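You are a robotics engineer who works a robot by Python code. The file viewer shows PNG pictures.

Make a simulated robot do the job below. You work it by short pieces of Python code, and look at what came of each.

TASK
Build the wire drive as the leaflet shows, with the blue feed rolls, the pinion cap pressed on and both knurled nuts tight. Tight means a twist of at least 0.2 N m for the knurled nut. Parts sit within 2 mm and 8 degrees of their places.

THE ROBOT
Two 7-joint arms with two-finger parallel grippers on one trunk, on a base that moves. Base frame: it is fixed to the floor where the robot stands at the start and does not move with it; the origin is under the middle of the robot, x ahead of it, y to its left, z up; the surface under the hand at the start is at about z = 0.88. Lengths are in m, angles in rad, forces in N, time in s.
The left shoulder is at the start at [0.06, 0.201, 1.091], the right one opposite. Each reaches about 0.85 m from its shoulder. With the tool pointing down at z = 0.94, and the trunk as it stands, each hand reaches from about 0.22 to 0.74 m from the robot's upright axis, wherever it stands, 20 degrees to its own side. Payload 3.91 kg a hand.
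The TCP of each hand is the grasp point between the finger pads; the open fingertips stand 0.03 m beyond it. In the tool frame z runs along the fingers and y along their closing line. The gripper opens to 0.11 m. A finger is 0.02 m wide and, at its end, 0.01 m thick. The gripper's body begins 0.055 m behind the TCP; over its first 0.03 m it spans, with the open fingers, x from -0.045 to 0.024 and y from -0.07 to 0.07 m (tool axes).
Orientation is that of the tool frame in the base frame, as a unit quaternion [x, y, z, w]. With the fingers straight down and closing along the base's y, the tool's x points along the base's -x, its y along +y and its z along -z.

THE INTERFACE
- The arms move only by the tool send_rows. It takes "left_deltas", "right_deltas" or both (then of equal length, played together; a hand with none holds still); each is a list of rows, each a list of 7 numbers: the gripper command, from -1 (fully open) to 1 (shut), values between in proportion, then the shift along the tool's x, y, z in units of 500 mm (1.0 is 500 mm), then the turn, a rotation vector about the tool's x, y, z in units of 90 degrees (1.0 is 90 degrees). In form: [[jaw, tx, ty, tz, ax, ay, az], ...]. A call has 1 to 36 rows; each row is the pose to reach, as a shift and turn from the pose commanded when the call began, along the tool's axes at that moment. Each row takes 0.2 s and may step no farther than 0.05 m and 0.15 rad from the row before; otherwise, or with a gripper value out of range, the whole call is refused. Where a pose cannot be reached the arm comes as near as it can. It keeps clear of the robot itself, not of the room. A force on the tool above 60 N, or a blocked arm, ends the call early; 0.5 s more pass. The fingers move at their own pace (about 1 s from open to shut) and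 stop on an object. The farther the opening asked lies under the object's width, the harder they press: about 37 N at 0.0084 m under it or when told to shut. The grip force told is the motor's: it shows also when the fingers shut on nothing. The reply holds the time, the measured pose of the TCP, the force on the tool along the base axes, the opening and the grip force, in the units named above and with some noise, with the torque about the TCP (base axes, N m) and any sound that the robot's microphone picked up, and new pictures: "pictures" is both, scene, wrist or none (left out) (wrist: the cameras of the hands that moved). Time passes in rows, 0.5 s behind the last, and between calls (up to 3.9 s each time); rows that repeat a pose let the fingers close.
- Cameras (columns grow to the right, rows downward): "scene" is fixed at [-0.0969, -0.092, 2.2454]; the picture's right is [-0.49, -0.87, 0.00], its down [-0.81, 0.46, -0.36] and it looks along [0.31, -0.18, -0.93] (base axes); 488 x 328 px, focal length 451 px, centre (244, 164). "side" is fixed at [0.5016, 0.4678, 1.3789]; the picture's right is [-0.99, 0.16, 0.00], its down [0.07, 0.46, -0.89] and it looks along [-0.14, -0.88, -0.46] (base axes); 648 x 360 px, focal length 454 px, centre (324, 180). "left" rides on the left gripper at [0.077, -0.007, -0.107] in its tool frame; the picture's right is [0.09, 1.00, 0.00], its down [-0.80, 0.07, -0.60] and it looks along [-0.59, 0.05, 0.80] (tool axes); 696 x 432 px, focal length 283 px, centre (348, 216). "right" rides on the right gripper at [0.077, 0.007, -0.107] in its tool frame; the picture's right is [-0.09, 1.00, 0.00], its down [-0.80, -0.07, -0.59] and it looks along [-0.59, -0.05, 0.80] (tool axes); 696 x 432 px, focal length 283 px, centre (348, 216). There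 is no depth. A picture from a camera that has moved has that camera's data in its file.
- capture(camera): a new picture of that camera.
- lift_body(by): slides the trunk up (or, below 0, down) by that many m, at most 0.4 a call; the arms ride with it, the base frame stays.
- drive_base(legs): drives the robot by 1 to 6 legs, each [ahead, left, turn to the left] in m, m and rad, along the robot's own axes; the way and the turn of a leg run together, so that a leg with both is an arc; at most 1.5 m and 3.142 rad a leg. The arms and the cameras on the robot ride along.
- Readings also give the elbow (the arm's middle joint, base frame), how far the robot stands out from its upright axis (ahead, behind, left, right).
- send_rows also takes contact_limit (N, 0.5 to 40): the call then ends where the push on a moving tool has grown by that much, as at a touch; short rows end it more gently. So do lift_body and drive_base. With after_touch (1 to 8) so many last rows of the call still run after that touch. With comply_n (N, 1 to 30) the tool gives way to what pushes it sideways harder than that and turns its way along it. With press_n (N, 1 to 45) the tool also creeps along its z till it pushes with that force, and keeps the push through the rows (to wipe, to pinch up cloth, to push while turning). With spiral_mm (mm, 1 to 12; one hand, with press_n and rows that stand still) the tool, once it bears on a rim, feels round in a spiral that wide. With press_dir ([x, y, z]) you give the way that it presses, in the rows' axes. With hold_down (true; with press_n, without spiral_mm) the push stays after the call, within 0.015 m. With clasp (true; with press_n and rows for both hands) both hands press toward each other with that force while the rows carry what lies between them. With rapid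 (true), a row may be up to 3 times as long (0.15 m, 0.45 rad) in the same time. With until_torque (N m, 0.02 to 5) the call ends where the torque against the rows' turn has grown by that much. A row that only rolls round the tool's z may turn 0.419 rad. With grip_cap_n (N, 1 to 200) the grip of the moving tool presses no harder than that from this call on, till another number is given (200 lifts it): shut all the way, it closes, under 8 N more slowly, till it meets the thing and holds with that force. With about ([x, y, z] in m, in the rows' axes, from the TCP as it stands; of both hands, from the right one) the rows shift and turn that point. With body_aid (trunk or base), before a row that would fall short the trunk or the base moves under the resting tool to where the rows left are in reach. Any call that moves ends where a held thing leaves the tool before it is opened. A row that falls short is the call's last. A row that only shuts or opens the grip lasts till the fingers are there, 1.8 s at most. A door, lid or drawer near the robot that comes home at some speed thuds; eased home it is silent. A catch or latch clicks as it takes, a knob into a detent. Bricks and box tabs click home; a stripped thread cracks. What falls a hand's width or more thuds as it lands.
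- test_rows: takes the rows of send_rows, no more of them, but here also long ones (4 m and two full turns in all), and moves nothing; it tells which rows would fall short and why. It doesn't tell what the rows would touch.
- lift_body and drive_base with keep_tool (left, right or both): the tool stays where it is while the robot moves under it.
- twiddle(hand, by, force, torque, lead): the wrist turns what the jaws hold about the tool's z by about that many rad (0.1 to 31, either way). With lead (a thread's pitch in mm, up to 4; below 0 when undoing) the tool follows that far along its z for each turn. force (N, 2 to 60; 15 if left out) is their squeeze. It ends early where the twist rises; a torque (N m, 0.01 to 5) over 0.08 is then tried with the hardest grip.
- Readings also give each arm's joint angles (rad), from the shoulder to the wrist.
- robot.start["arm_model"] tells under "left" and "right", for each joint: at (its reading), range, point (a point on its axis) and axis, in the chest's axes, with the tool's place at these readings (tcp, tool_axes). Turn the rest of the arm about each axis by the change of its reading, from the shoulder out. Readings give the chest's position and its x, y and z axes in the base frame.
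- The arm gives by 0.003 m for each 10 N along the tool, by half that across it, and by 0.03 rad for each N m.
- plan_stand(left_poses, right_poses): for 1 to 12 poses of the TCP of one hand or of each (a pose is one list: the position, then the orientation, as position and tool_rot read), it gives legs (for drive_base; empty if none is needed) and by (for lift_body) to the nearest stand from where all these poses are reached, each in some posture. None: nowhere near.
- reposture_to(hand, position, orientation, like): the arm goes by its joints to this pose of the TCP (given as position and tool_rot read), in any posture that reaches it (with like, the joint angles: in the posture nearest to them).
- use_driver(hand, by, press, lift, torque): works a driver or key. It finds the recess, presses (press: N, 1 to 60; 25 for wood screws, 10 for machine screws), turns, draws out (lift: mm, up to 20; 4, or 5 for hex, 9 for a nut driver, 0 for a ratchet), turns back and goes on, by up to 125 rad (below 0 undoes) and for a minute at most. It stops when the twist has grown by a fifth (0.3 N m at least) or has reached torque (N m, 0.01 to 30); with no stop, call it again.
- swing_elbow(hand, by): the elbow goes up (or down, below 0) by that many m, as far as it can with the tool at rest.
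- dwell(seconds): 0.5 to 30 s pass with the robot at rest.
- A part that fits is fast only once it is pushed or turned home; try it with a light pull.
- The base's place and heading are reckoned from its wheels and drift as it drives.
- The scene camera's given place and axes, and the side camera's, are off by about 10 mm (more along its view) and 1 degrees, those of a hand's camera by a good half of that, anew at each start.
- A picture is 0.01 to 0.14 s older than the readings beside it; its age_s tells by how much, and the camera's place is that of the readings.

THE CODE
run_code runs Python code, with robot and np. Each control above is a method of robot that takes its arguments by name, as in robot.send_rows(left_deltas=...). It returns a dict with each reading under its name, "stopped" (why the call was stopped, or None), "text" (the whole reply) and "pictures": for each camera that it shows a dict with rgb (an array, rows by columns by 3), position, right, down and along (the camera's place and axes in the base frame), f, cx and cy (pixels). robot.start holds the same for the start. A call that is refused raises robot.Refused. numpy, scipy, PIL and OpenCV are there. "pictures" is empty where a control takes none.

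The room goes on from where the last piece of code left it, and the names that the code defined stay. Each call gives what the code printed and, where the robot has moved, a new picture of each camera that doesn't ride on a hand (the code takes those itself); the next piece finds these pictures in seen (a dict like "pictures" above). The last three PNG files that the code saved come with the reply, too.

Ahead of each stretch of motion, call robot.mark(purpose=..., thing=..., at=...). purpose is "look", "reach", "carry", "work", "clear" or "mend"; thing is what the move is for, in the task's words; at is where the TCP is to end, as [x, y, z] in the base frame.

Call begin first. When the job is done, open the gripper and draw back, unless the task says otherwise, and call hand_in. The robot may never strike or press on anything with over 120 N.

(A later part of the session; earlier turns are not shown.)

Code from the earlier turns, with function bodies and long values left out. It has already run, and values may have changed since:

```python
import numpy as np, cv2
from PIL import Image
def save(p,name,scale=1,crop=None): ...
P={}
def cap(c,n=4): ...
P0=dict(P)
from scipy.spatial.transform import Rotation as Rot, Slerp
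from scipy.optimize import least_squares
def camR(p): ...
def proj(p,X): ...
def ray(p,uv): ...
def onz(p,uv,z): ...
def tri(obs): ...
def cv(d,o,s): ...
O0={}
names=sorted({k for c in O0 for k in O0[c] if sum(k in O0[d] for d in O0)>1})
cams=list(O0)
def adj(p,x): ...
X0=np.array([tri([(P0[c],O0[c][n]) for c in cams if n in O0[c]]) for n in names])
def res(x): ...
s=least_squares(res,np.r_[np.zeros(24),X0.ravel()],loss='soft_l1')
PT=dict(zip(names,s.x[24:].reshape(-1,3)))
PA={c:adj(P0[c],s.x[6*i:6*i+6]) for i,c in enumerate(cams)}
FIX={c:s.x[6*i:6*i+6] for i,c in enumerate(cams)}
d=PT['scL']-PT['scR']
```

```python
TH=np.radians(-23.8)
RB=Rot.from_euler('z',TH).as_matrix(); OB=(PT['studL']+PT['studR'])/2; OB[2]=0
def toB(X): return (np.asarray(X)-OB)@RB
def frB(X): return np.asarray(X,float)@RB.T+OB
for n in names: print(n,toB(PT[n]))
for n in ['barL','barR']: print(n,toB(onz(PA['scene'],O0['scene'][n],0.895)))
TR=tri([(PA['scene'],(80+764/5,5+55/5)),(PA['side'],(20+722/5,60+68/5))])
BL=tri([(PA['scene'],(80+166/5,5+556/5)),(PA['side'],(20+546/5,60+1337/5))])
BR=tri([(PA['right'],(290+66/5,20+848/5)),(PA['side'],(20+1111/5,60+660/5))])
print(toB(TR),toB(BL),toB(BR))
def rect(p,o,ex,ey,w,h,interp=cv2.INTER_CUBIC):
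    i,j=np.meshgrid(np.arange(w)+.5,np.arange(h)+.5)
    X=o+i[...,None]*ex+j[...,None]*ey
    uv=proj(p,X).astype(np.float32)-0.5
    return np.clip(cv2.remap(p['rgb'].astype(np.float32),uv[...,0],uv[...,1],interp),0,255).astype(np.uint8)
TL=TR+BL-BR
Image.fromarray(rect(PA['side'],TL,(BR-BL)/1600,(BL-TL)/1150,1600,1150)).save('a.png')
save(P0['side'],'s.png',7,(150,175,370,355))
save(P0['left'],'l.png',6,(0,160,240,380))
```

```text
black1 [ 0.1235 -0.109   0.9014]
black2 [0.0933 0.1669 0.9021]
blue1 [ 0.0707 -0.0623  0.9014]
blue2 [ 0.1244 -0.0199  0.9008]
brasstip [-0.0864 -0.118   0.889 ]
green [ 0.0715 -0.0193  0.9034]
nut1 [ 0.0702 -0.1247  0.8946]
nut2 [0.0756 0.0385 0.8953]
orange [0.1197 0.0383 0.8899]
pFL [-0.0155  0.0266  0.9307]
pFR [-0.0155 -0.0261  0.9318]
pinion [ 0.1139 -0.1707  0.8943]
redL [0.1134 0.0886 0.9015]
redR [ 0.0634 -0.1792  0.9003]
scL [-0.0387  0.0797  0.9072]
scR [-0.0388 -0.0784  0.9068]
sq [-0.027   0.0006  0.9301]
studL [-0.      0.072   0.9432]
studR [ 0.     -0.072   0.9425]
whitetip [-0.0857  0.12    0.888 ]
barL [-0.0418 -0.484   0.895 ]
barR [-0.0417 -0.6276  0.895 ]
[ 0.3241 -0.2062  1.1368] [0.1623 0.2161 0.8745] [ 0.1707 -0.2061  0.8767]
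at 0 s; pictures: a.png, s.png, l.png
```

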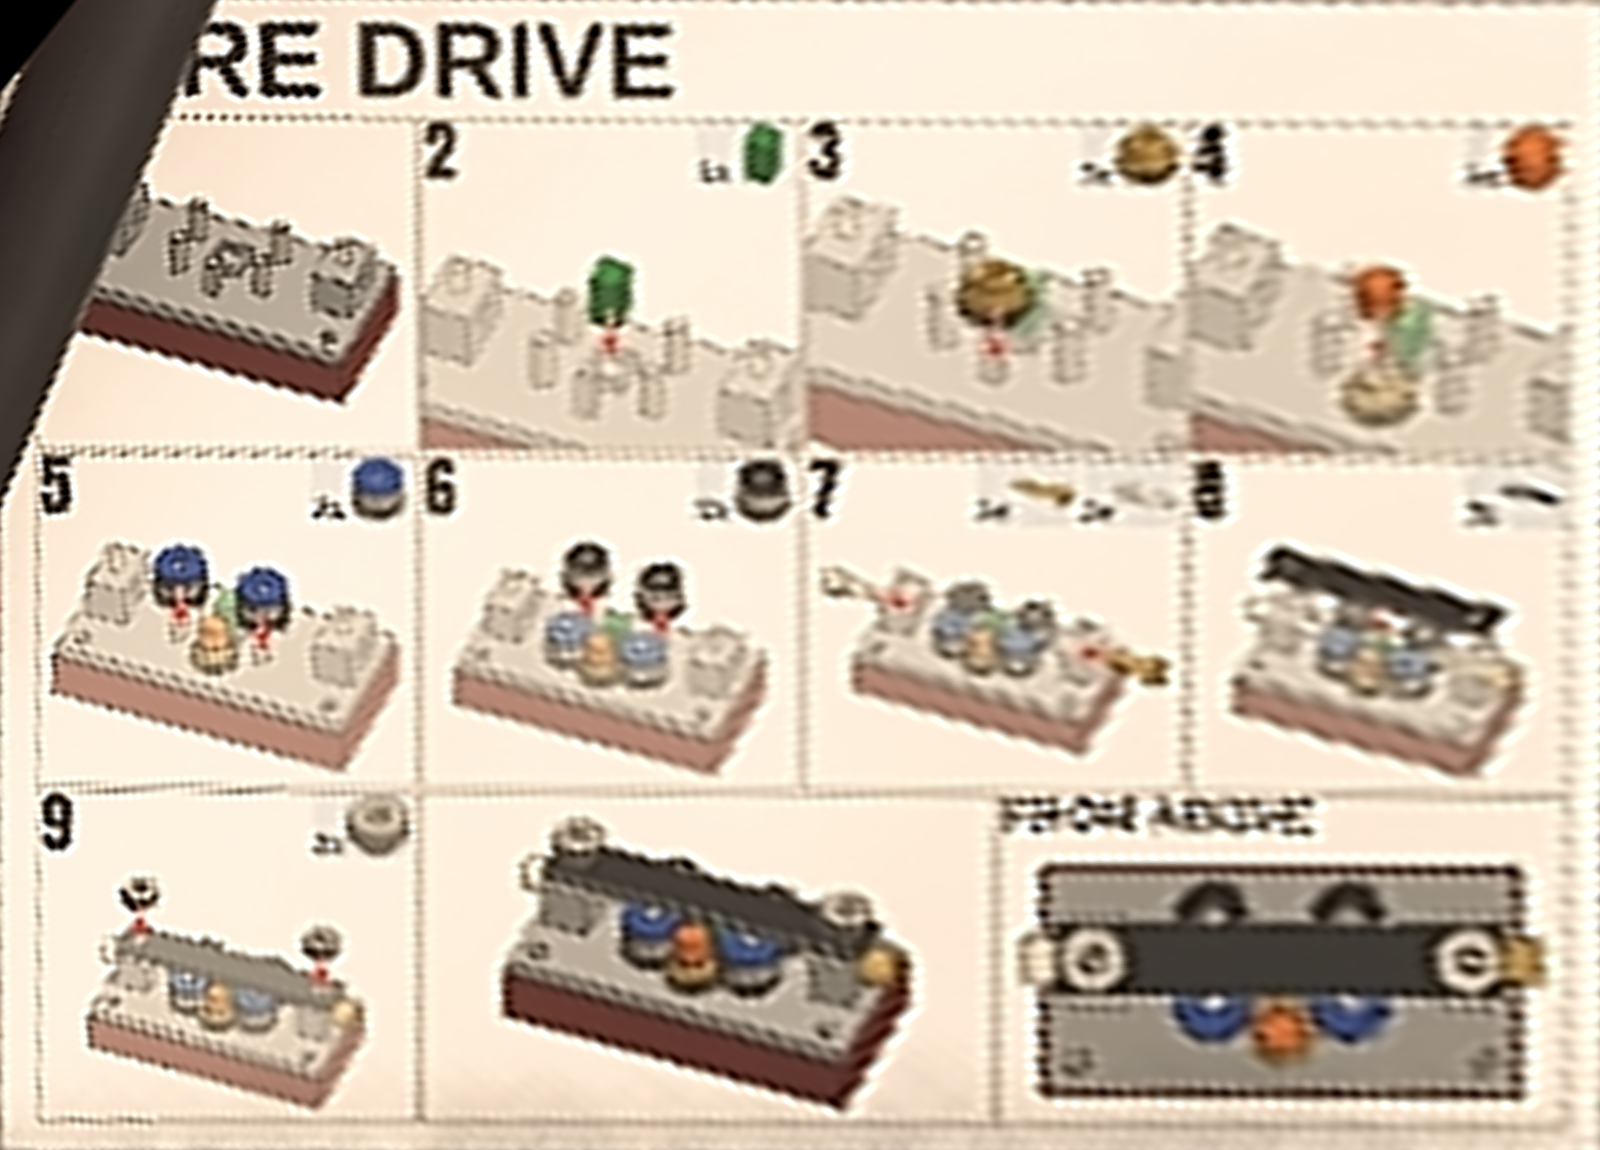

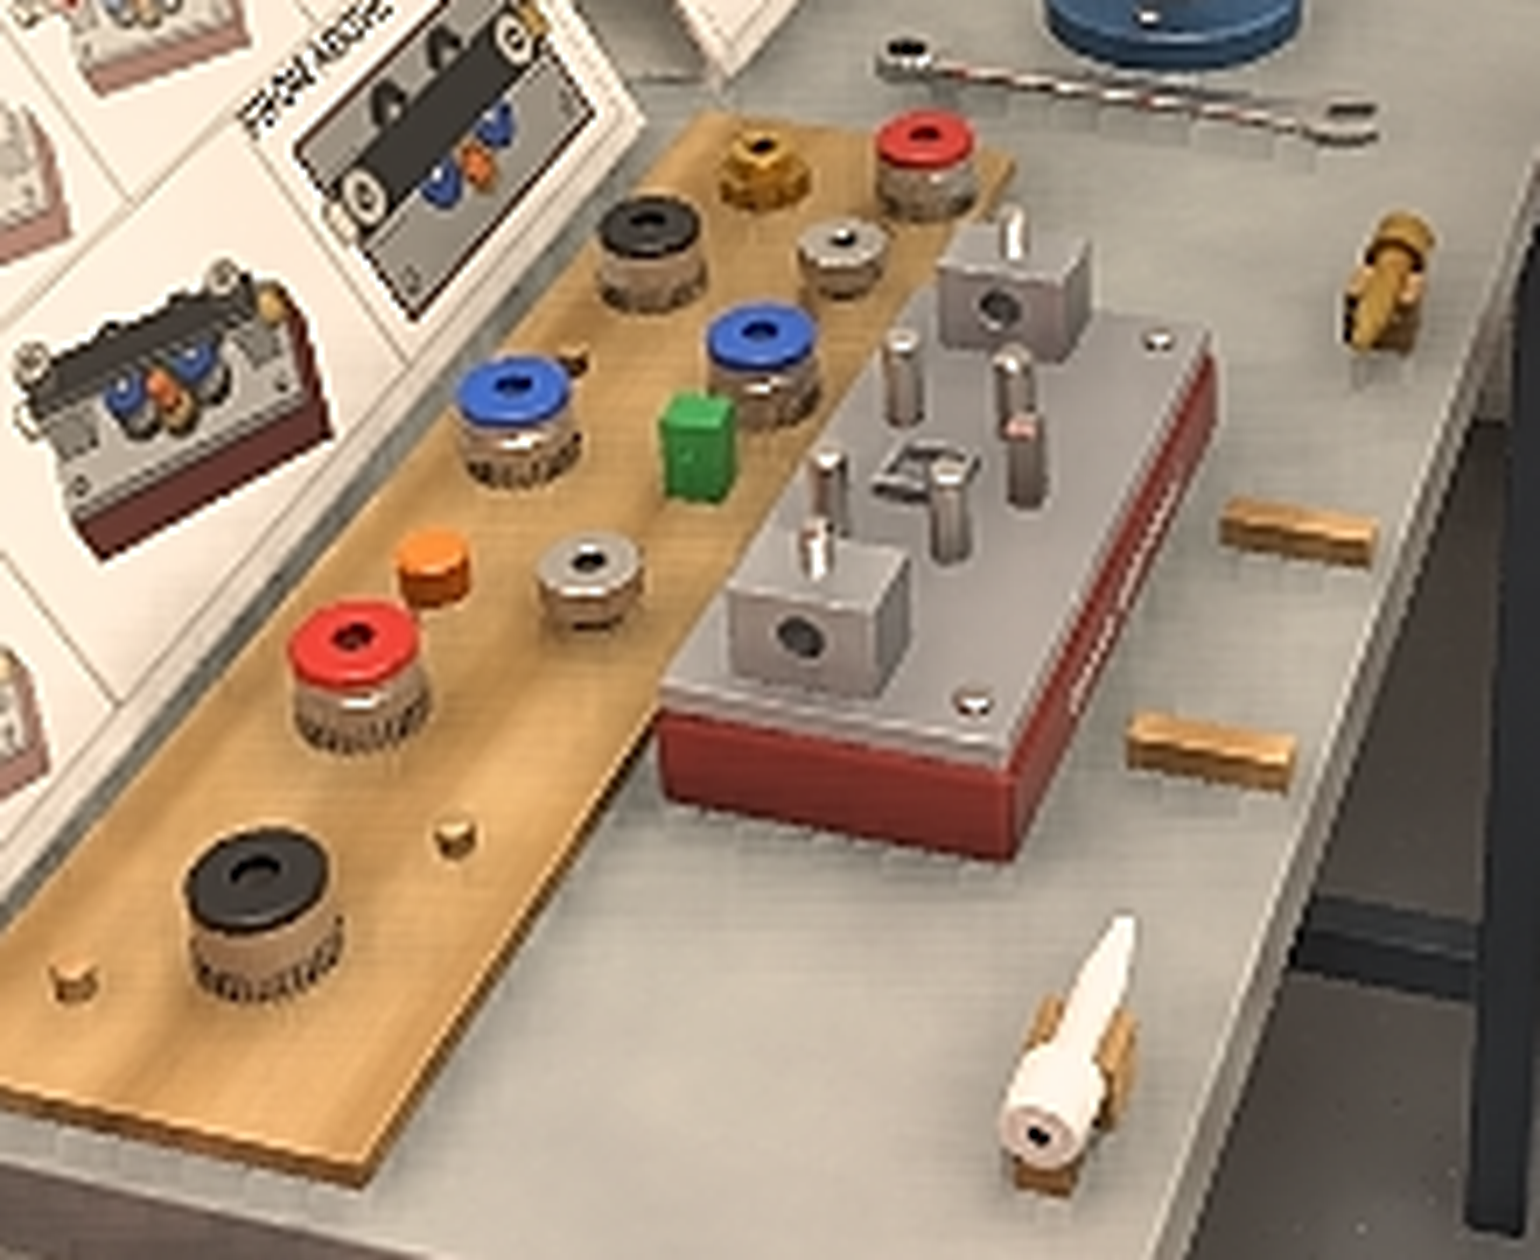

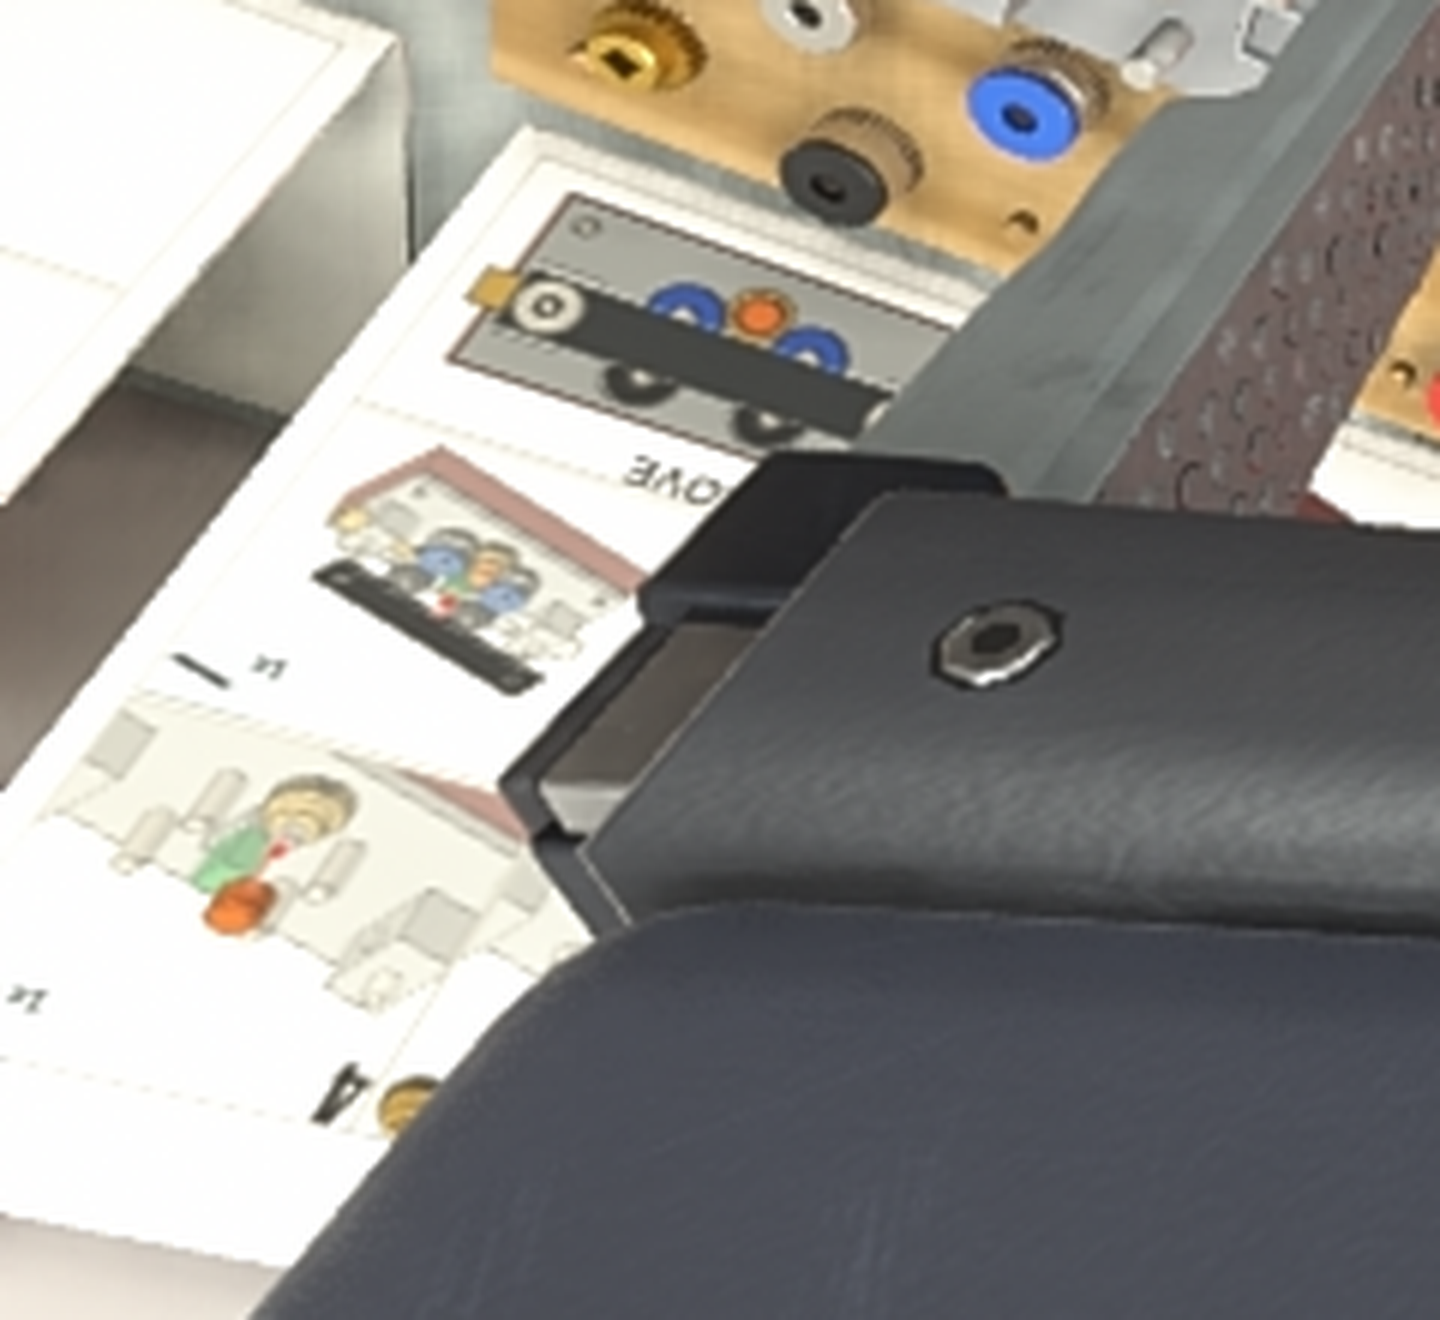

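```python
r=robot.capture(camera='right'); print(r['text'])
g=np.array([toB(onz(PA['right'],(290+u/5,20+v/5),0.9034)) for u,v in [(660,772),(698,783),(684,823),(646,813)]]);print(g)
D0=np.diag([-1.,1,-1])
def Ry(deg): return Rot.from_euler('z',TH+np.radians(deg)).as_matrix()@D0
def jaw(w): return float(np.clip(1-2*w/0.11,-1,1))
def row(p0,R0,p,R,w):
    return [jaw(w)]+list(map(float,R0.T@(p-p0)/0.5))+list(map(float,Rot.from_matrix(R0.T@R).as_rotvec()/(np.pi/2)))
p0=np.array(robot.start['right_position']);R0=Rot.from_quat(robot.start['right_tool_rot']).as_matrix()
for nm,b,y in [('green',(0.07,-0.02,0.92),0),('black2',(0.093,0.167,0.92),0),('black2',(0.093,0.167,0.92),45),('white',(-0.086,0.17,0.91),90),('whiteIns',(0,0.09,0.945),90),('white',(-0.086,0.17,0.91),-90),('brass',(-0.086,-0.17,0.91),90),('brass',(-0.086,-0.17,0.91),-90),('bar',(-0.04,-0.556,0.91),90),('bar',(-0.04,-0.556,0.91),-90),('barIns',(0,0,0.96),-90),('barIns',(0,0,0.96),90)]:
    t=robot.test_rows(right_deltas=[row(p0,R0,frB(b)+[0,0,.1],Ry(y),.05),row(p0,R0,frB(b),Ry(y),.05)])
    print(nm,y,t['text'][:400])
```

```text
taken
[[ 0.0639 -0.0277  0.9034]
 [ 0.0635 -0.0137  0.9034]
 [ 0.0786 -0.0109  0.9034]
 [ 0.0793 -0.0249  0.9034]]
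green 0 every row is in reach
black2 0 every row is in reach
black2 45 every row is in reach
white 90 every row is in reach
whiteIns 90 every row is in reach
white -90 every row is in reach
brass 90 every row is in reach
brass -90 every row is in reach
bar 90 every row is in reach
bar -90 every row is in reach
barIns -90 every row is in reach
barIns 90 every row is in reach
at 0 s; pictures: scene, side
```

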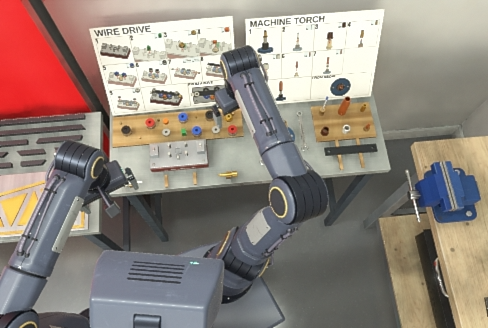

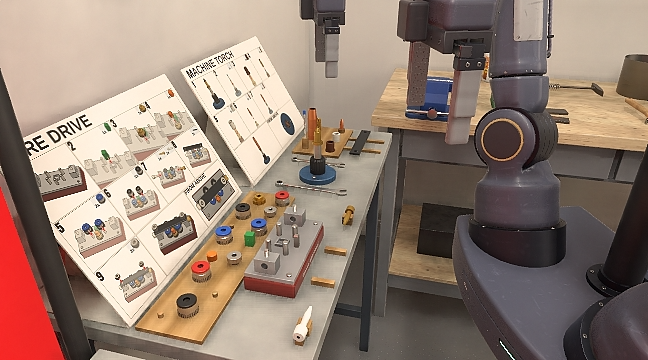

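```python
S={'r':robot.start,'w':0.11}
def meas(r=None):
    r=r or S['r']; return np.array(r['right_position'],float),Rot.from_quat(r['right_tool_rot']).as_matrix()
def yawof(R):
    e=Rot.from_matrix(RB.T@R@D0).as_euler('xyz',degrees=True); return e
def rep(r,full=False):
    S['r']=r; p,R=meas(r)
    print('t=%.1f B='%r['clock'],toB(p),'rpy',np.round(yawof(R),2),'F',np.round(np.array(r['right_force'])@RB,1),'T',np.round(np.array(r['right_torque'])@RB,3),'w',r['right_width'],'g',r['right_finger_force'],'stop',r['stopped'])
    known=('clock','left_','right_','trunk travel','robot x','stands out','chest')
    ex=[l for l in r['text'].split('\n') if full or not l.startswith(known)]
    if ex: print('   ',' | '.join(ex))
def path(pts,Rs,ws,v=0.2,wv=0.65,rad=0.03,nmin=2):
    # polyline with rounded corners, eased timing; returns samples every 0.2 s
    pts=np.array(pts,float);n=len(pts)
    ang=[Rot.from_matrix(Rs[i].T@Rs[i+1]).magnitude() for i in range(n-1)]
    L=[max(np.linalg.norm(pts[i+1]-pts[i]),ang[i]*v/wv,1e-5) for i in range(n-1)]
    cs=np.r_[0,np.cumsum(L)]; sl=Slerp(cs,Rot.from_matrix(np.array(Rs)))
    lin=lambda s:np.array([np.interp(s,cs,pts[:,k]) for k in range(3)])
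    def at(s):
        for i in range(1,n-1):
            r_=min(rad,L[i-1]/2,L[i]/2)
            if abs(s-cs[i])<r_:
                t=(s-cs[i]+r_)/(2*r_);return (1-t)**2*lin(cs[i]-r_)+2*t*(1-t)*pts[i]+t*t*lin(cs[i]+r_)
        return lin(s)
    N=max(nmin,int(np.ceil((cs[-1]/v+0.5)/0.2)))
    tt=np.linspace(0,N*0.2,N*20+1);vel=np.minimum(1,np.minimum(tt,tt[-1]-tt)/0.5);ss=np.r_[0,np.cumsum((vel[1:]+vel[:-1])/2)];ss=np.clip(ss/ss[-1]*cs[-1],0,cs[-1])
    return [(at(s),sl(s).as_matrix(),np.interp(s,cs,ws)) for s in ss[20::20]]
def go(wps,v=0.2,wv=0.65,rad=0.03,test=False,tail=(),nmin=2,**kw):
    # wps: (bench xyz, yaw deg or matrix, opening or None)
    p0,R0=meas();pts=[p0];Rs=[R0];ws=[S['w']]
    for b,y,w in wps:
        pts.append(frB(b));Rs.append(Rs[-1] if y is None else (Ry(y) if np.isscalar(y) else y));ws.append(ws[-1] if w is None else w)
    sm=path(pts,Rs,ws,v,wv,rad,nmin)
    sm+=[(sm[-1][0],sm[-1][1],w) for w in tail]
    rows=[row(p0,R0,*s) for s in sm]
    if test: print(len(rows),robot.test_rows(right_deltas=rows)['text']);return
    r=robot.send_rows(right_deltas=rows,**kw);S['w']=sm[-1][2];rep(r);return r
V={}
def shot(name,n=8):
    ps=[robot.capture(camera='right')['pictures']['right'] for i in range(n)]
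    p=dict(ps[0]);p['rgb']=np.mean([np.asarray(q['rgb'],float) for q in ps],0)
    for k in ['position','right','down','along']: p[k]=np.mean([q[k] for q in ps],0)
    p['sd']=np.std([q['position'] for q in ps],0)
    p['tcp'],p['R']=meas();p['w']=S['r']['right_width'];V[name]=p;return p
p=shot('v0');print(p['sd'],p['R'].T@(p['position']-p['tcp']),p['R'].T@camR(p))
print(toB(meas()[0]))
robot.mark(purpose='reach',thing='green middle guide',at=frB((0.0715,-0.0193,0.922)).tolist())
r=go([((0.02,-0.03,1.03),0,0.07)])
print(r['text'])
p=shot('v1');print(p['sd'],p['R'].T@(p['position']-p['tcp']),p['R'].T@camR(p))
save(p,'r.png',2.4)
```

```text
[0. 0. 0.] [ 0.0769  0.0079 -0.1073] [[-0.088  -0.8016 -0.5913]
 [ 0.9961 -0.07   -0.0533]
 [ 0.0013 -0.5937  0.8047]]
[-0.0307 -0.1922  1.211 ]
t=2.9 B= [ 0.018  -0.0294  1.0311] rpy [-0.27  0.18  0.03] F [-0.2 -0.3  0.9] T [-0.017  0.014 -0.04 ] w 0.071 g 0.0 stop None
    right joints allow a turn about the tool's z of: [2.269, -4.189]
clock: 2.9
left_position: [0.3089, 0.017, 1.2406]
left_tool_rot: [0.0, 1.0, 0.001, -0.001]
left_force: [0.1, -0.8, 0.1]
left_torque: [0.01, -0.01, 0.01]
left_width: 0.11
left_finger_force: 0.0
left_joint angles: [-1.063, 0.239, -0.234, 1.522, -0.18, 1.649, 0.838]
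left_elbow: [0.099, 0.2472, 1.4245]
right_position: [0.4776, -0.2303, 1.0311]
right_tool_rot: [0.206, 0.979, -0.002, -0.002]
right_force: [-0.3, -0.2, 0.9]
right_torque: [-0.01, 0.02, -0.04]
right_width: 0.071
right_finger_force: 0.0
right_joint angles: [0.464, 0.548, 0.73, 1.646, -0.745, 1.257, 0.925]
right_elbow: [0.2165, -0.3746, 1.3356]
right joints allow a turn about the tool's z of: [2.269, -4.189]
trunk travel left (down, up): [-0.535, 0.055]
robot x, y, heading: [-0.0023, -0.0014, 0.003]
stands out: [0.529, 0.287, 0.321, 0.455]
chest position: [0.0015, 0.0007, 1.0914]
chest axes: [[1.0, 0.0, -0.0015], [0.0, 1.0, 0.0006], [0.0015, -0.0006, 1.0]]
[0. 0. 0.] [ 0.0764  0.0052 -0.1057] [[-0.0895 -0.8012 -0.5917]
 [ 0.996  -0.0719 -0.0532]
 [ 0.0001 -0.5941  0.8044]]
at 3 s; pictures: scene, side, r.png
```

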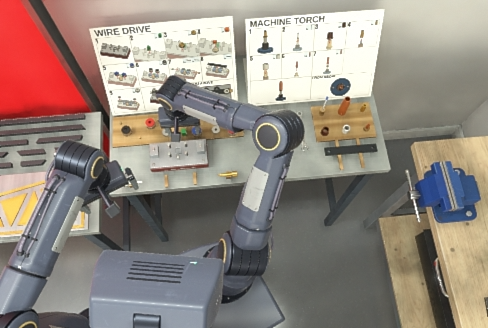

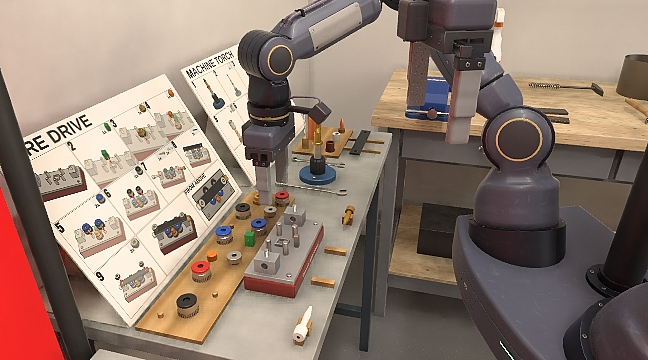

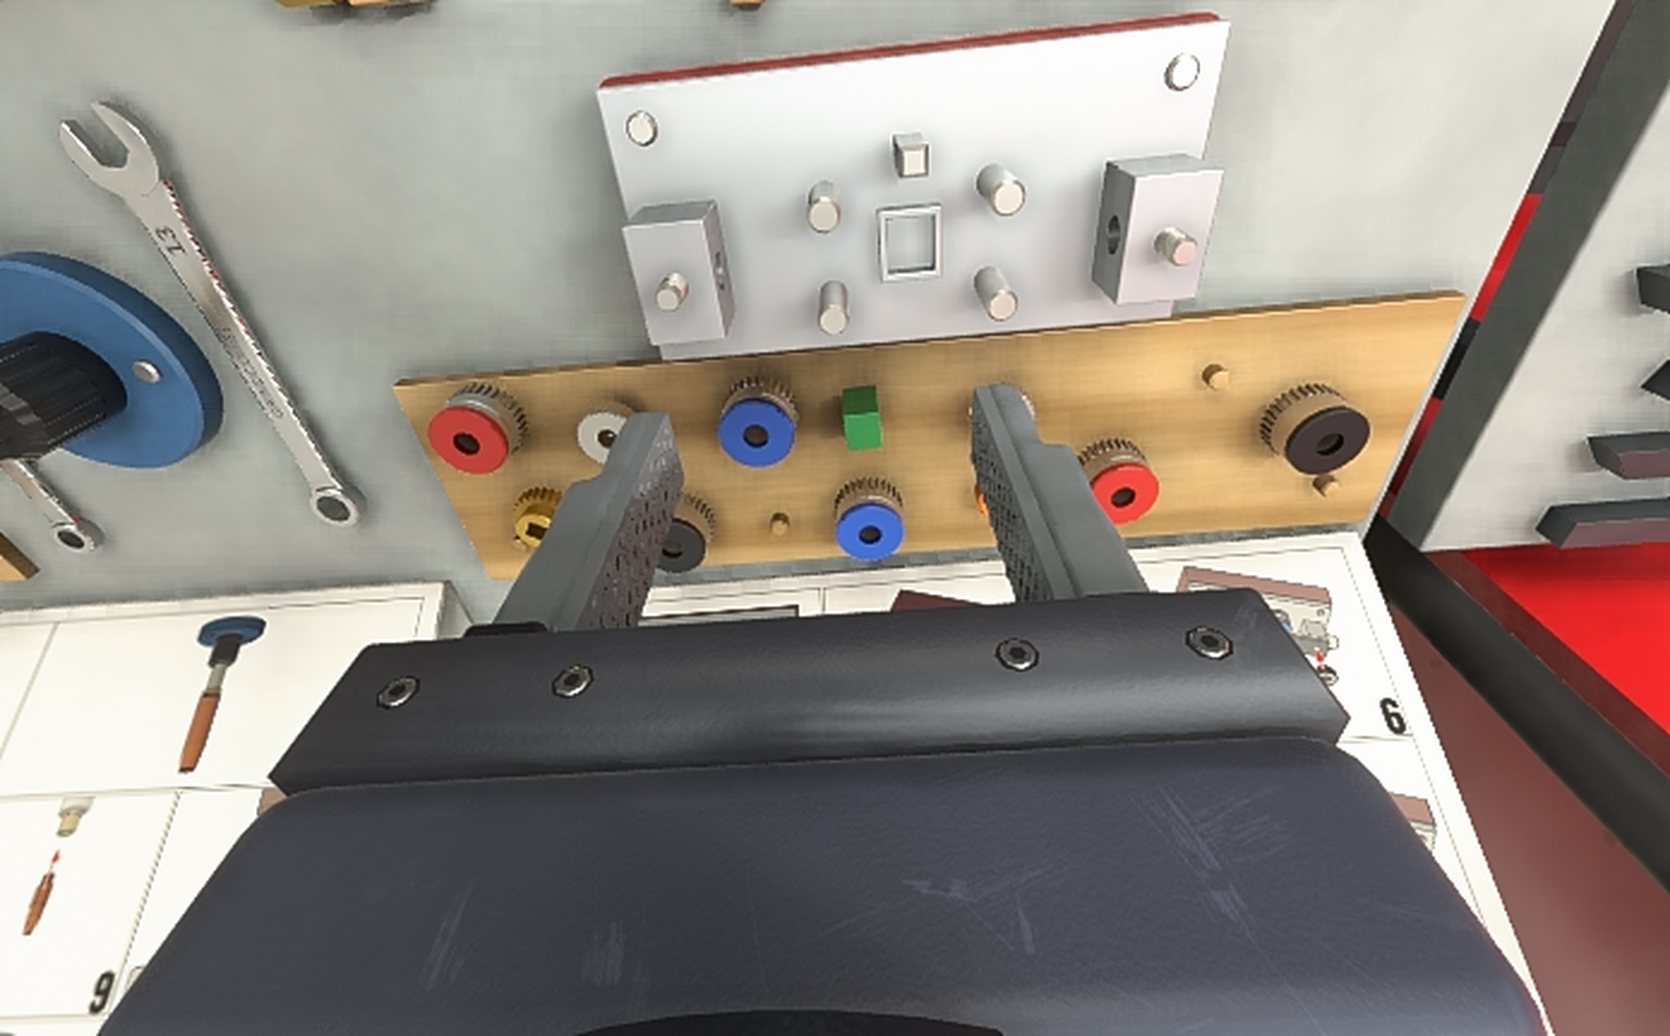

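```python
p1=V['v1'];p=shot('v1b');print(p1['position'],p['position'],camR(p1),camR(p),np.abs(p['rgb']-p1['rgb']).mean())
print(P0['right']['position'],V['v0']['position'])
AM=robot.start['arm_model']['right']
def fk(r):
    q=np.array(r['right_joint angles']);T=np.eye(4)
    for i in range(7):
        a=np.array(AM['axis'][i]);a/=np.linalg.norm(a);R=Rot.from_rotvec(a*(q[i]-AM['at'][i])).as_matrix();M=np.eye(4);M[:3,:3]=R;M[:3,3]=np.array(AM['point'][i])-R@np.array(AM['point'][i]);T=T@M
    C=np.array(r['chest axes']).T
    return np.array(r['chest position'])+C@(T[:3,:3]@AM['tcp']+T[:3,3]),C@T[:3,:3]@np.array(AM['tool_axes']).T
for r in [robot.start,S['r']]:
    a,b=fk(r);print(a-meas(r)[0],yawof(b),yawof(meas(r)[1]))
save(p,'r.png',6,(240,0,520,160))
save(p,'r2.png',6,(160,140,440,280))
```

```text
[ 0.4103 -0.1944  1.137 ] [ 0.4103 -0.1944  1.137 ] [[ 0.4832  0.7071  0.5163]
 [ 0.8755 -0.3868 -0.2897]
 [-0.0051  0.592  -0.806 ]] [[ 0.4832  0.7071  0.5163]
 [ 0.8755 -0.3868 -0.2897]
 [-0.0051  0.592  -0.806 ]] 2.9311493643128284
[ 0.2905 -0.3519  1.3183] [ 0.2905 -0.3519  1.3183]
[-0.0017  0.0016  0.0015] [ 0.0037 -0.0467 23.7102] [ 0.1146  0.     23.8   ]
[-0.0011  0.0011  0.0022] [-0.2344 -0.0095  0.0222] [-0.2713  0.177   0.0341]
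at 3 s; pictures: r.png, r2.png
```

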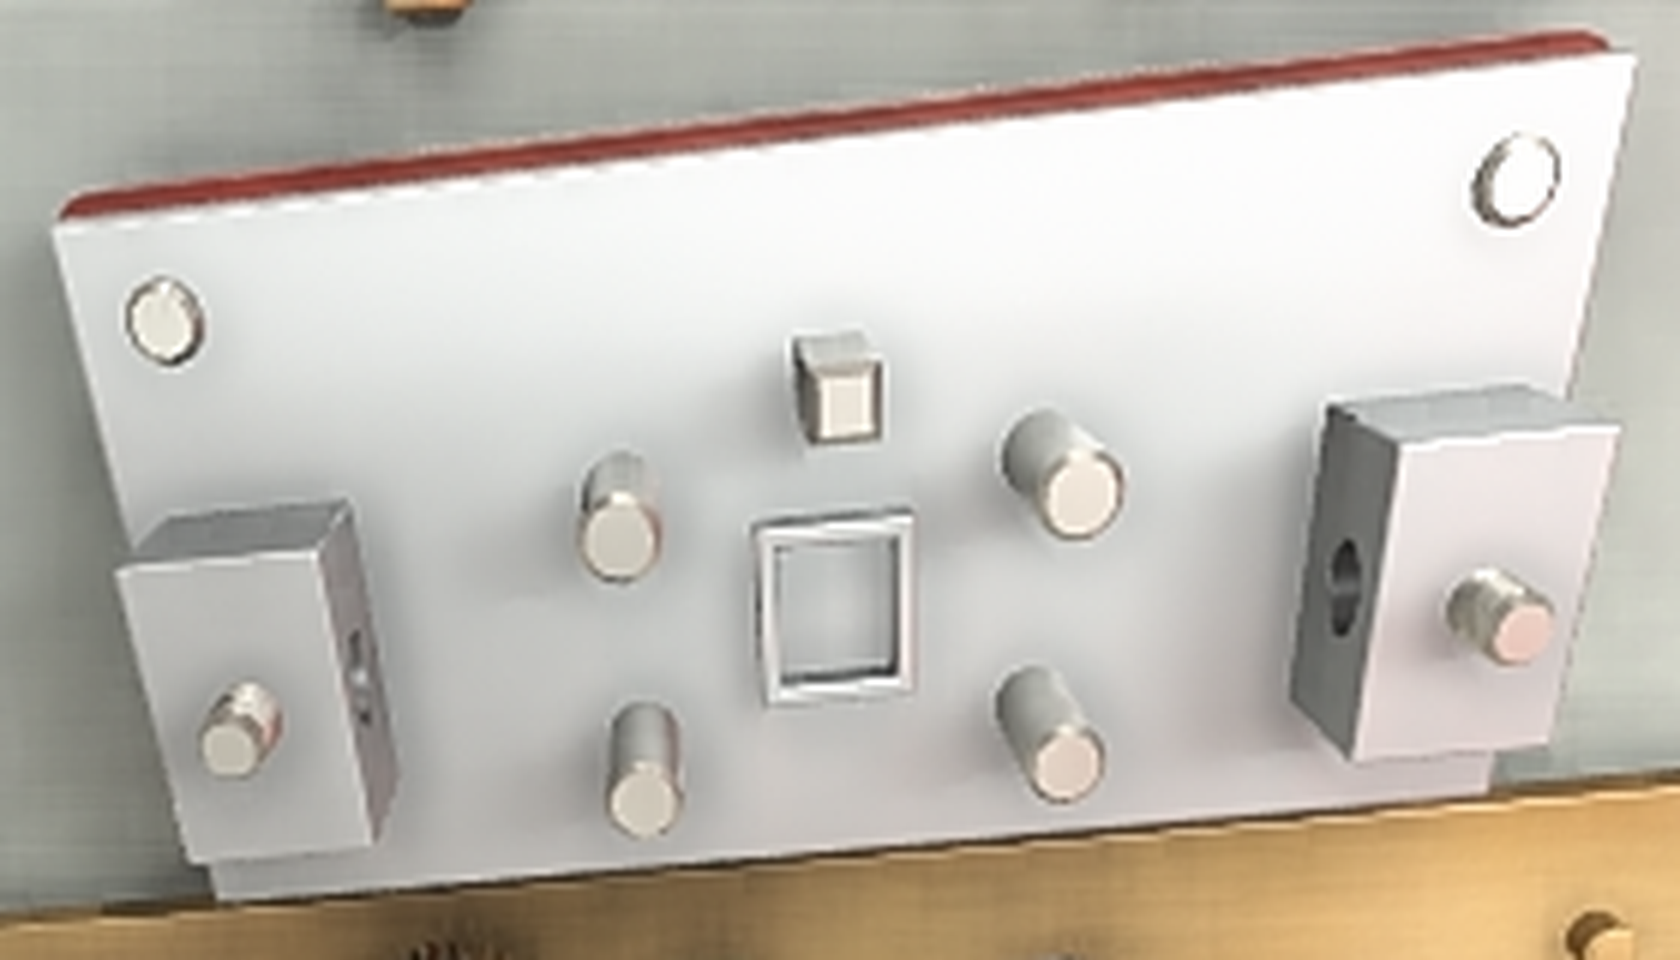

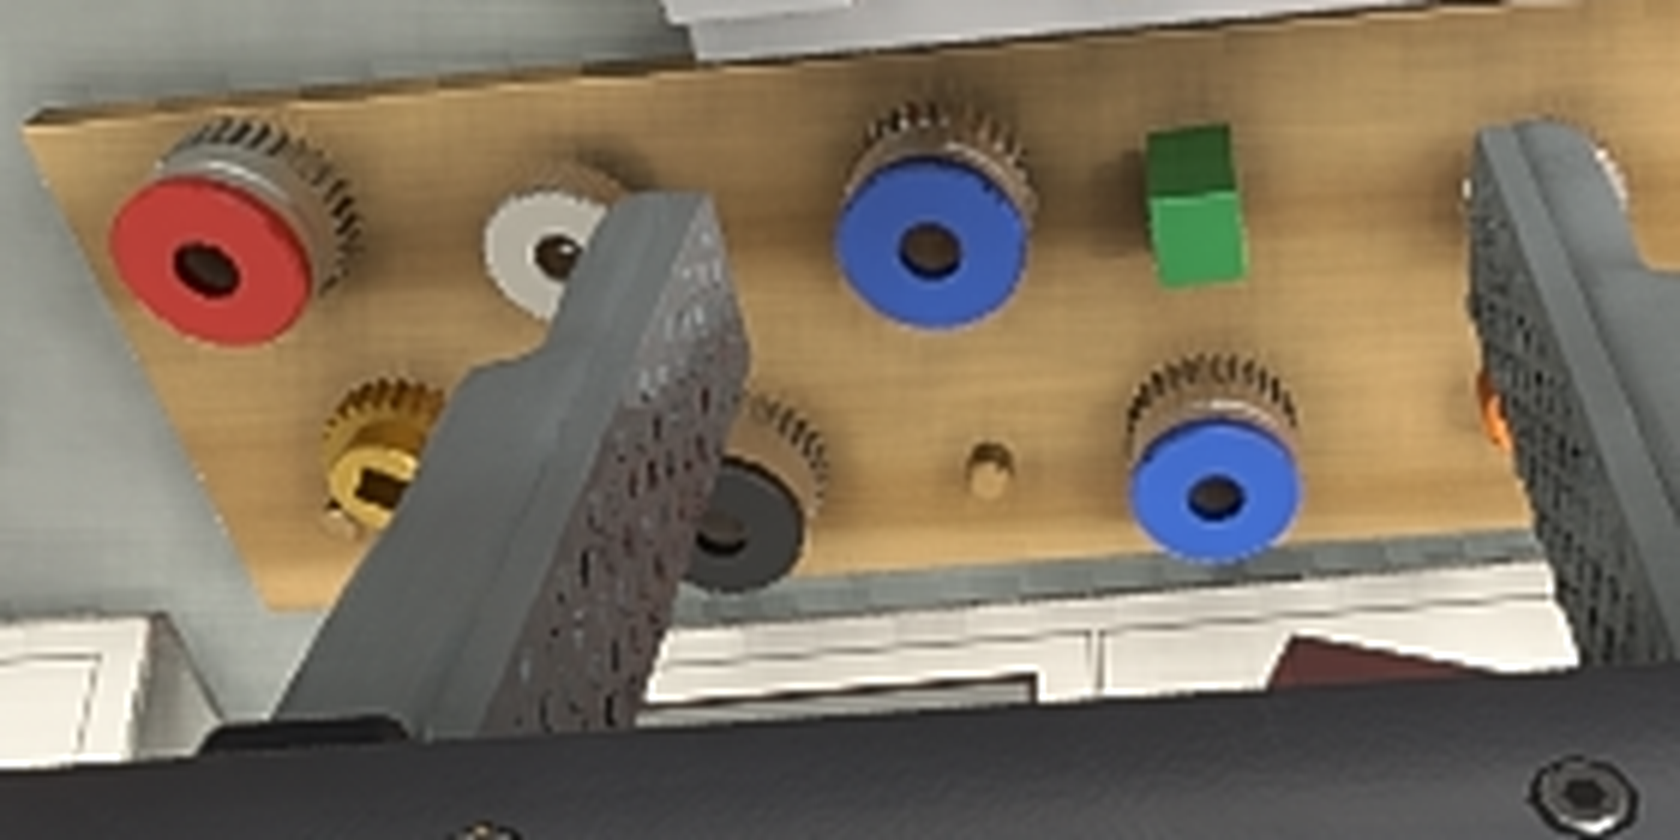

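```python
OBS={'scene':O0['scene'],'side':O0['side'],'left':O0['left'],'v0':O0['right']}
OBS['v0'].update(cv(dict(cFR=(655,363),cFL=(1190,568),cBR=(527,636)),(290,20),5))
OBS['v1']=cv(dict(scR=(162,321),scL=(1521,176),sq=(845,404),pFR=(619,543),pFL=(1084,496),pBR=(643,805),pBL=(1066,767),studR=(227,751),studL=(1523,635),cFR=(53,229),cFL=(1636,55),cBR=(218,900),cBL=(1486,793),kFR=(752,528),kFL=(915,514),kBL=(912,692),kBR=(765,707),bR1=(118,572),bR2=(318,551),bR3=(372,845),bR4=(188,863),bL2=(1397,445),bL1=(1619,426),bL4=(1548,745),bL3=(1356,759)),(240,0),6)
OBS['v1'].update(cv(dict(redR=(206,269),nut1=(561,259),blue1=(930,250),blue2=(1215,497),black1=(720,531),green=(1199,241.5),g1=(1150,201),g2=(1238,194),g3=(1247,280),g4=(1162,288)),(160,140),6))
# nominal mount
tN=np.array([0.077,0.007,-0.107]);RN=np.array([[-0.088,-0.8016,-0.5913],[0.9961,-0.0705,-0.0528],[0.0007,-0.5937,0.8047]]);u_,_,v_=np.linalg.svd(RN);RN=u_@v_
def toolof(p):
    R=camR(p)@RN.T;return p['position']-R@tN,R
def hcam(p,he):
    t,R=toolof(p);q=dict(p);q['position']=t+R@(tN+he[:3]);q['right'],q['down'],q['along']=(R@Rot.from_rotvec(he[3:6]).as_matrix()@RN).T;return q
def BA(verbose=True,extra=None):
    global PT,HE,FIX,PA
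    names=sorted({k for c in OBS for k in OBS[c] if sum(k in OBS[d] for d in OBS)>1})
    fx=['scene','side','left']
    def cams_(x):
        C={c:adj(P0[c],x[6+6*i:12+6*i]) for i,c in enumerate(fx)}
        for c in OBS:
            if c not in fx: C[c]=hcam(V[c],x[:6])
        return C
    C=cams_(np.zeros(24))
    X0=np.array([tri([(C[c],OBS[c][n]) for c in OBS if n in OBS[c]]) for n in names])
    idx={c:[j for j,n in enumerate(names) if n in OBS[c]] for c in OBS};uv={c:np.array([OBS[c][names[j]] for j in idx[c]]) for c in OBS}
    sg=np.r_[[.0033]*3,[.007]*3,[.006]*3,[.012]*3,[.006]*3,[.012]*3,[.0033]*3,[.007]*3]
    def res(x):
        C=cams_(x);X=x[24:].reshape(-1,3)
        r=[x[:24]/sg]+[((proj(C[c],X[idx[c]])-uv[c])/0.35).ravel() for c in OBS if idx[c]]
        if extra: r.append(extra(x[:6]))
        return np.concatenate(r)
    s=least_squares(res,np.r_[np.zeros(24),X0.ravel()],loss='soft_l1',x_scale=0.001)
    cov=np.linalg.inv(s.jac.T@s.jac);sd=np.sqrt(np.diag(cov))
    HE=s.x[:6];PT=dict(zip(names,s.x[24:].reshape(-1,3)));PA=cams_(s.x);FIX={c:s.x[6+6*i:12+6*i] for i,c in enumerate(fx)}
    print('cost',s.cost,'HE',HE,'sd',sd[:6])
    for c in OBS:
        if idx[c]: e=proj(PA[c],np.array([PT[names[j]] for j in idx[c]]))-uv[c];print(c,'rms',np.sqrt((e**2).mean()).round(2),end='; ')
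    print()
    if verbose:
        for j,n in enumerate(names): print(n,toB(PT[n]),sd[24+3*j:27+3*j])
BA()
for n in ['g1','g2','g3','g4']: print(toB(onz(PA['v1'],OBS['v1'][n],PT['green'][2])))
for n in ['kFR','kFL','kBL','kBR']: print(toB(onz(PA['v1'],OBS['v1'][n],PT['cFR'][2]+.004)))
```

```text
cost 42.856710049688225 HE [ 0.0092  0.0048 -0.0011 -0.0018 -0.0002  0.0024] sd [0.0025 0.0026 0.0027 0.004  0.0037 0.004 ]
scene rms 0.29; side rms 0.28; left rms 0.47; v0 rms 0.18; v1 rms 0.15; 
black1 [ 0.1155 -0.1095  0.9019] [0.0022 0.002  0.0033]
black2 [0.0859 0.1649 0.9016] [0.0025 0.0023 0.0033]
blue1 [ 0.0625 -0.063   0.9023] [0.0022 0.0021 0.0031]
blue2 [ 0.1165 -0.021   0.901 ] [0.0022 0.002  0.0032]
brasstip [-0.0937 -0.1183  0.8915] [0.0025 0.0024 0.0031]
cBR [ 0.0256 -0.0904  0.9071] [0.0023 0.0021 0.0032]
cFL [-0.0569  0.0876  0.9083] [0.0026 0.0024 0.0041]
cFR [-0.0569 -0.0896  0.907 ] [0.0024 0.0023 0.0032]
green [ 0.0635 -0.0204  0.9041] [0.0022 0.0021 0.0031]
nut1 [ 0.0622 -0.1249  0.8954] [0.0023 0.002  0.0032]
nut2 [0.0677 0.0371 0.8958] [0.0023 0.0024 0.0033]
orange [0.1118 0.0371 0.8901] [0.0023 0.002  0.0032]
pBL [0.0083 0.0251 0.9311] [0.0024 0.0022 0.0034]
pBR [ 0.0075 -0.027   0.9332] [0.0023 0.0022 0.0032]
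pFL [-0.0228  0.0252  0.9323] [0.0024 0.0022 0.0033]
pFR [-0.0229 -0.0269  0.9332] [0.0024 0.0022 0.0031]
pinion [ 0.1058 -0.1709  0.895 ] [0.0024 0.002  0.0034]
redL [0.1058 0.087  0.9011] [0.0024 0.0022 0.0033]
redR [ 0.0555 -0.1793  0.9015] [0.0023 0.0021 0.0033]
scL [-0.0466  0.0775  0.9085] [0.0025 0.0022 0.003 ]
scR [-0.0467 -0.079   0.909 ] [0.0024 0.0023 0.003 ]
sq [-0.0345 -0.0011  0.9328] [0.0024 0.0022 0.0032]
studL [-0.0071  0.0711  0.9447] [0.0023 0.0021 0.003 ]
studR [-0.0075 -0.0732  0.9448] [0.0023 0.0022 0.003 ]
whitetip [-0.0925  0.118   0.8895] [0.0026 0.0024 0.003 ]
[ 0.0556 -0.0275  0.9041]
[ 0.0556 -0.014   0.9041]
[ 0.0709 -0.0134  0.9041]
[ 0.0712 -0.0269  0.9041]
[-0.0182 -0.0111  0.911 ]
[-0.018   0.0091  0.911 ]
[0.0037 0.0087 0.911 ]
[ 0.0039 -0.0106  0.911 ]
at 3 s; pictures: none, as the robot has not moved
```

```python
from PIL import ImageDraw
def over(p,name,scale,crop,lines=(),pts=(),gamma=1.0):
    a=(255*(np.clip(p['rgb'],0,255)/255)**gamma).astype(np.uint8)
    im=Image.fromarray(a).crop(crop);im=im.resize((int(im.width*scale),int(im.height*scale)),Image.BICUBIC);d=ImageDraw.Draw(im)
    cols=['red','yellow','cyan','magenta','lime']
    for i,L in enumerate(lines):
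        uv=(proj(p,np.array(L))-crop[:2])*scale;d.line([tuple(x) for x in uv],fill=cols[i%5],width=1)
    for X in pts:
        u,v=(proj(p,np.array(X))-crop[:2])*scale;d.line([(u-5,v),(u+5,v)],fill='red');d.line([(u,v-5),(u,v+5)],fill='red')
    im.save(name);return im
def fingers(p):
    t,R=toolof(p);w=p['w']/2
    return [np.array([[.01,s*w,-.04],[.01,s*w,.03],[-.01,s*w,.03],[-.01,s*w,-.04]])@R.T+t for s in (1,-1)]
over(hcam(V['v0'],np.zeros(6)),'a.png',4.5,(170,140,540,290),fingers(V['v0']),gamma=.7)
over(hcam(V['v1'],np.zeros(6)),'b.png',5.5,(195,140,495,290),fingers(V['v1']),gamma=.7)
sd1=adj(cap('side',8),FIX['side']);V['s1']=sd1
over(sd1,'c.png',9,(225,90,345,210),fingers(V['v1']),gamma=.8)
```

```text
at 3 s; pictures: a.png, b.png, c.png
```

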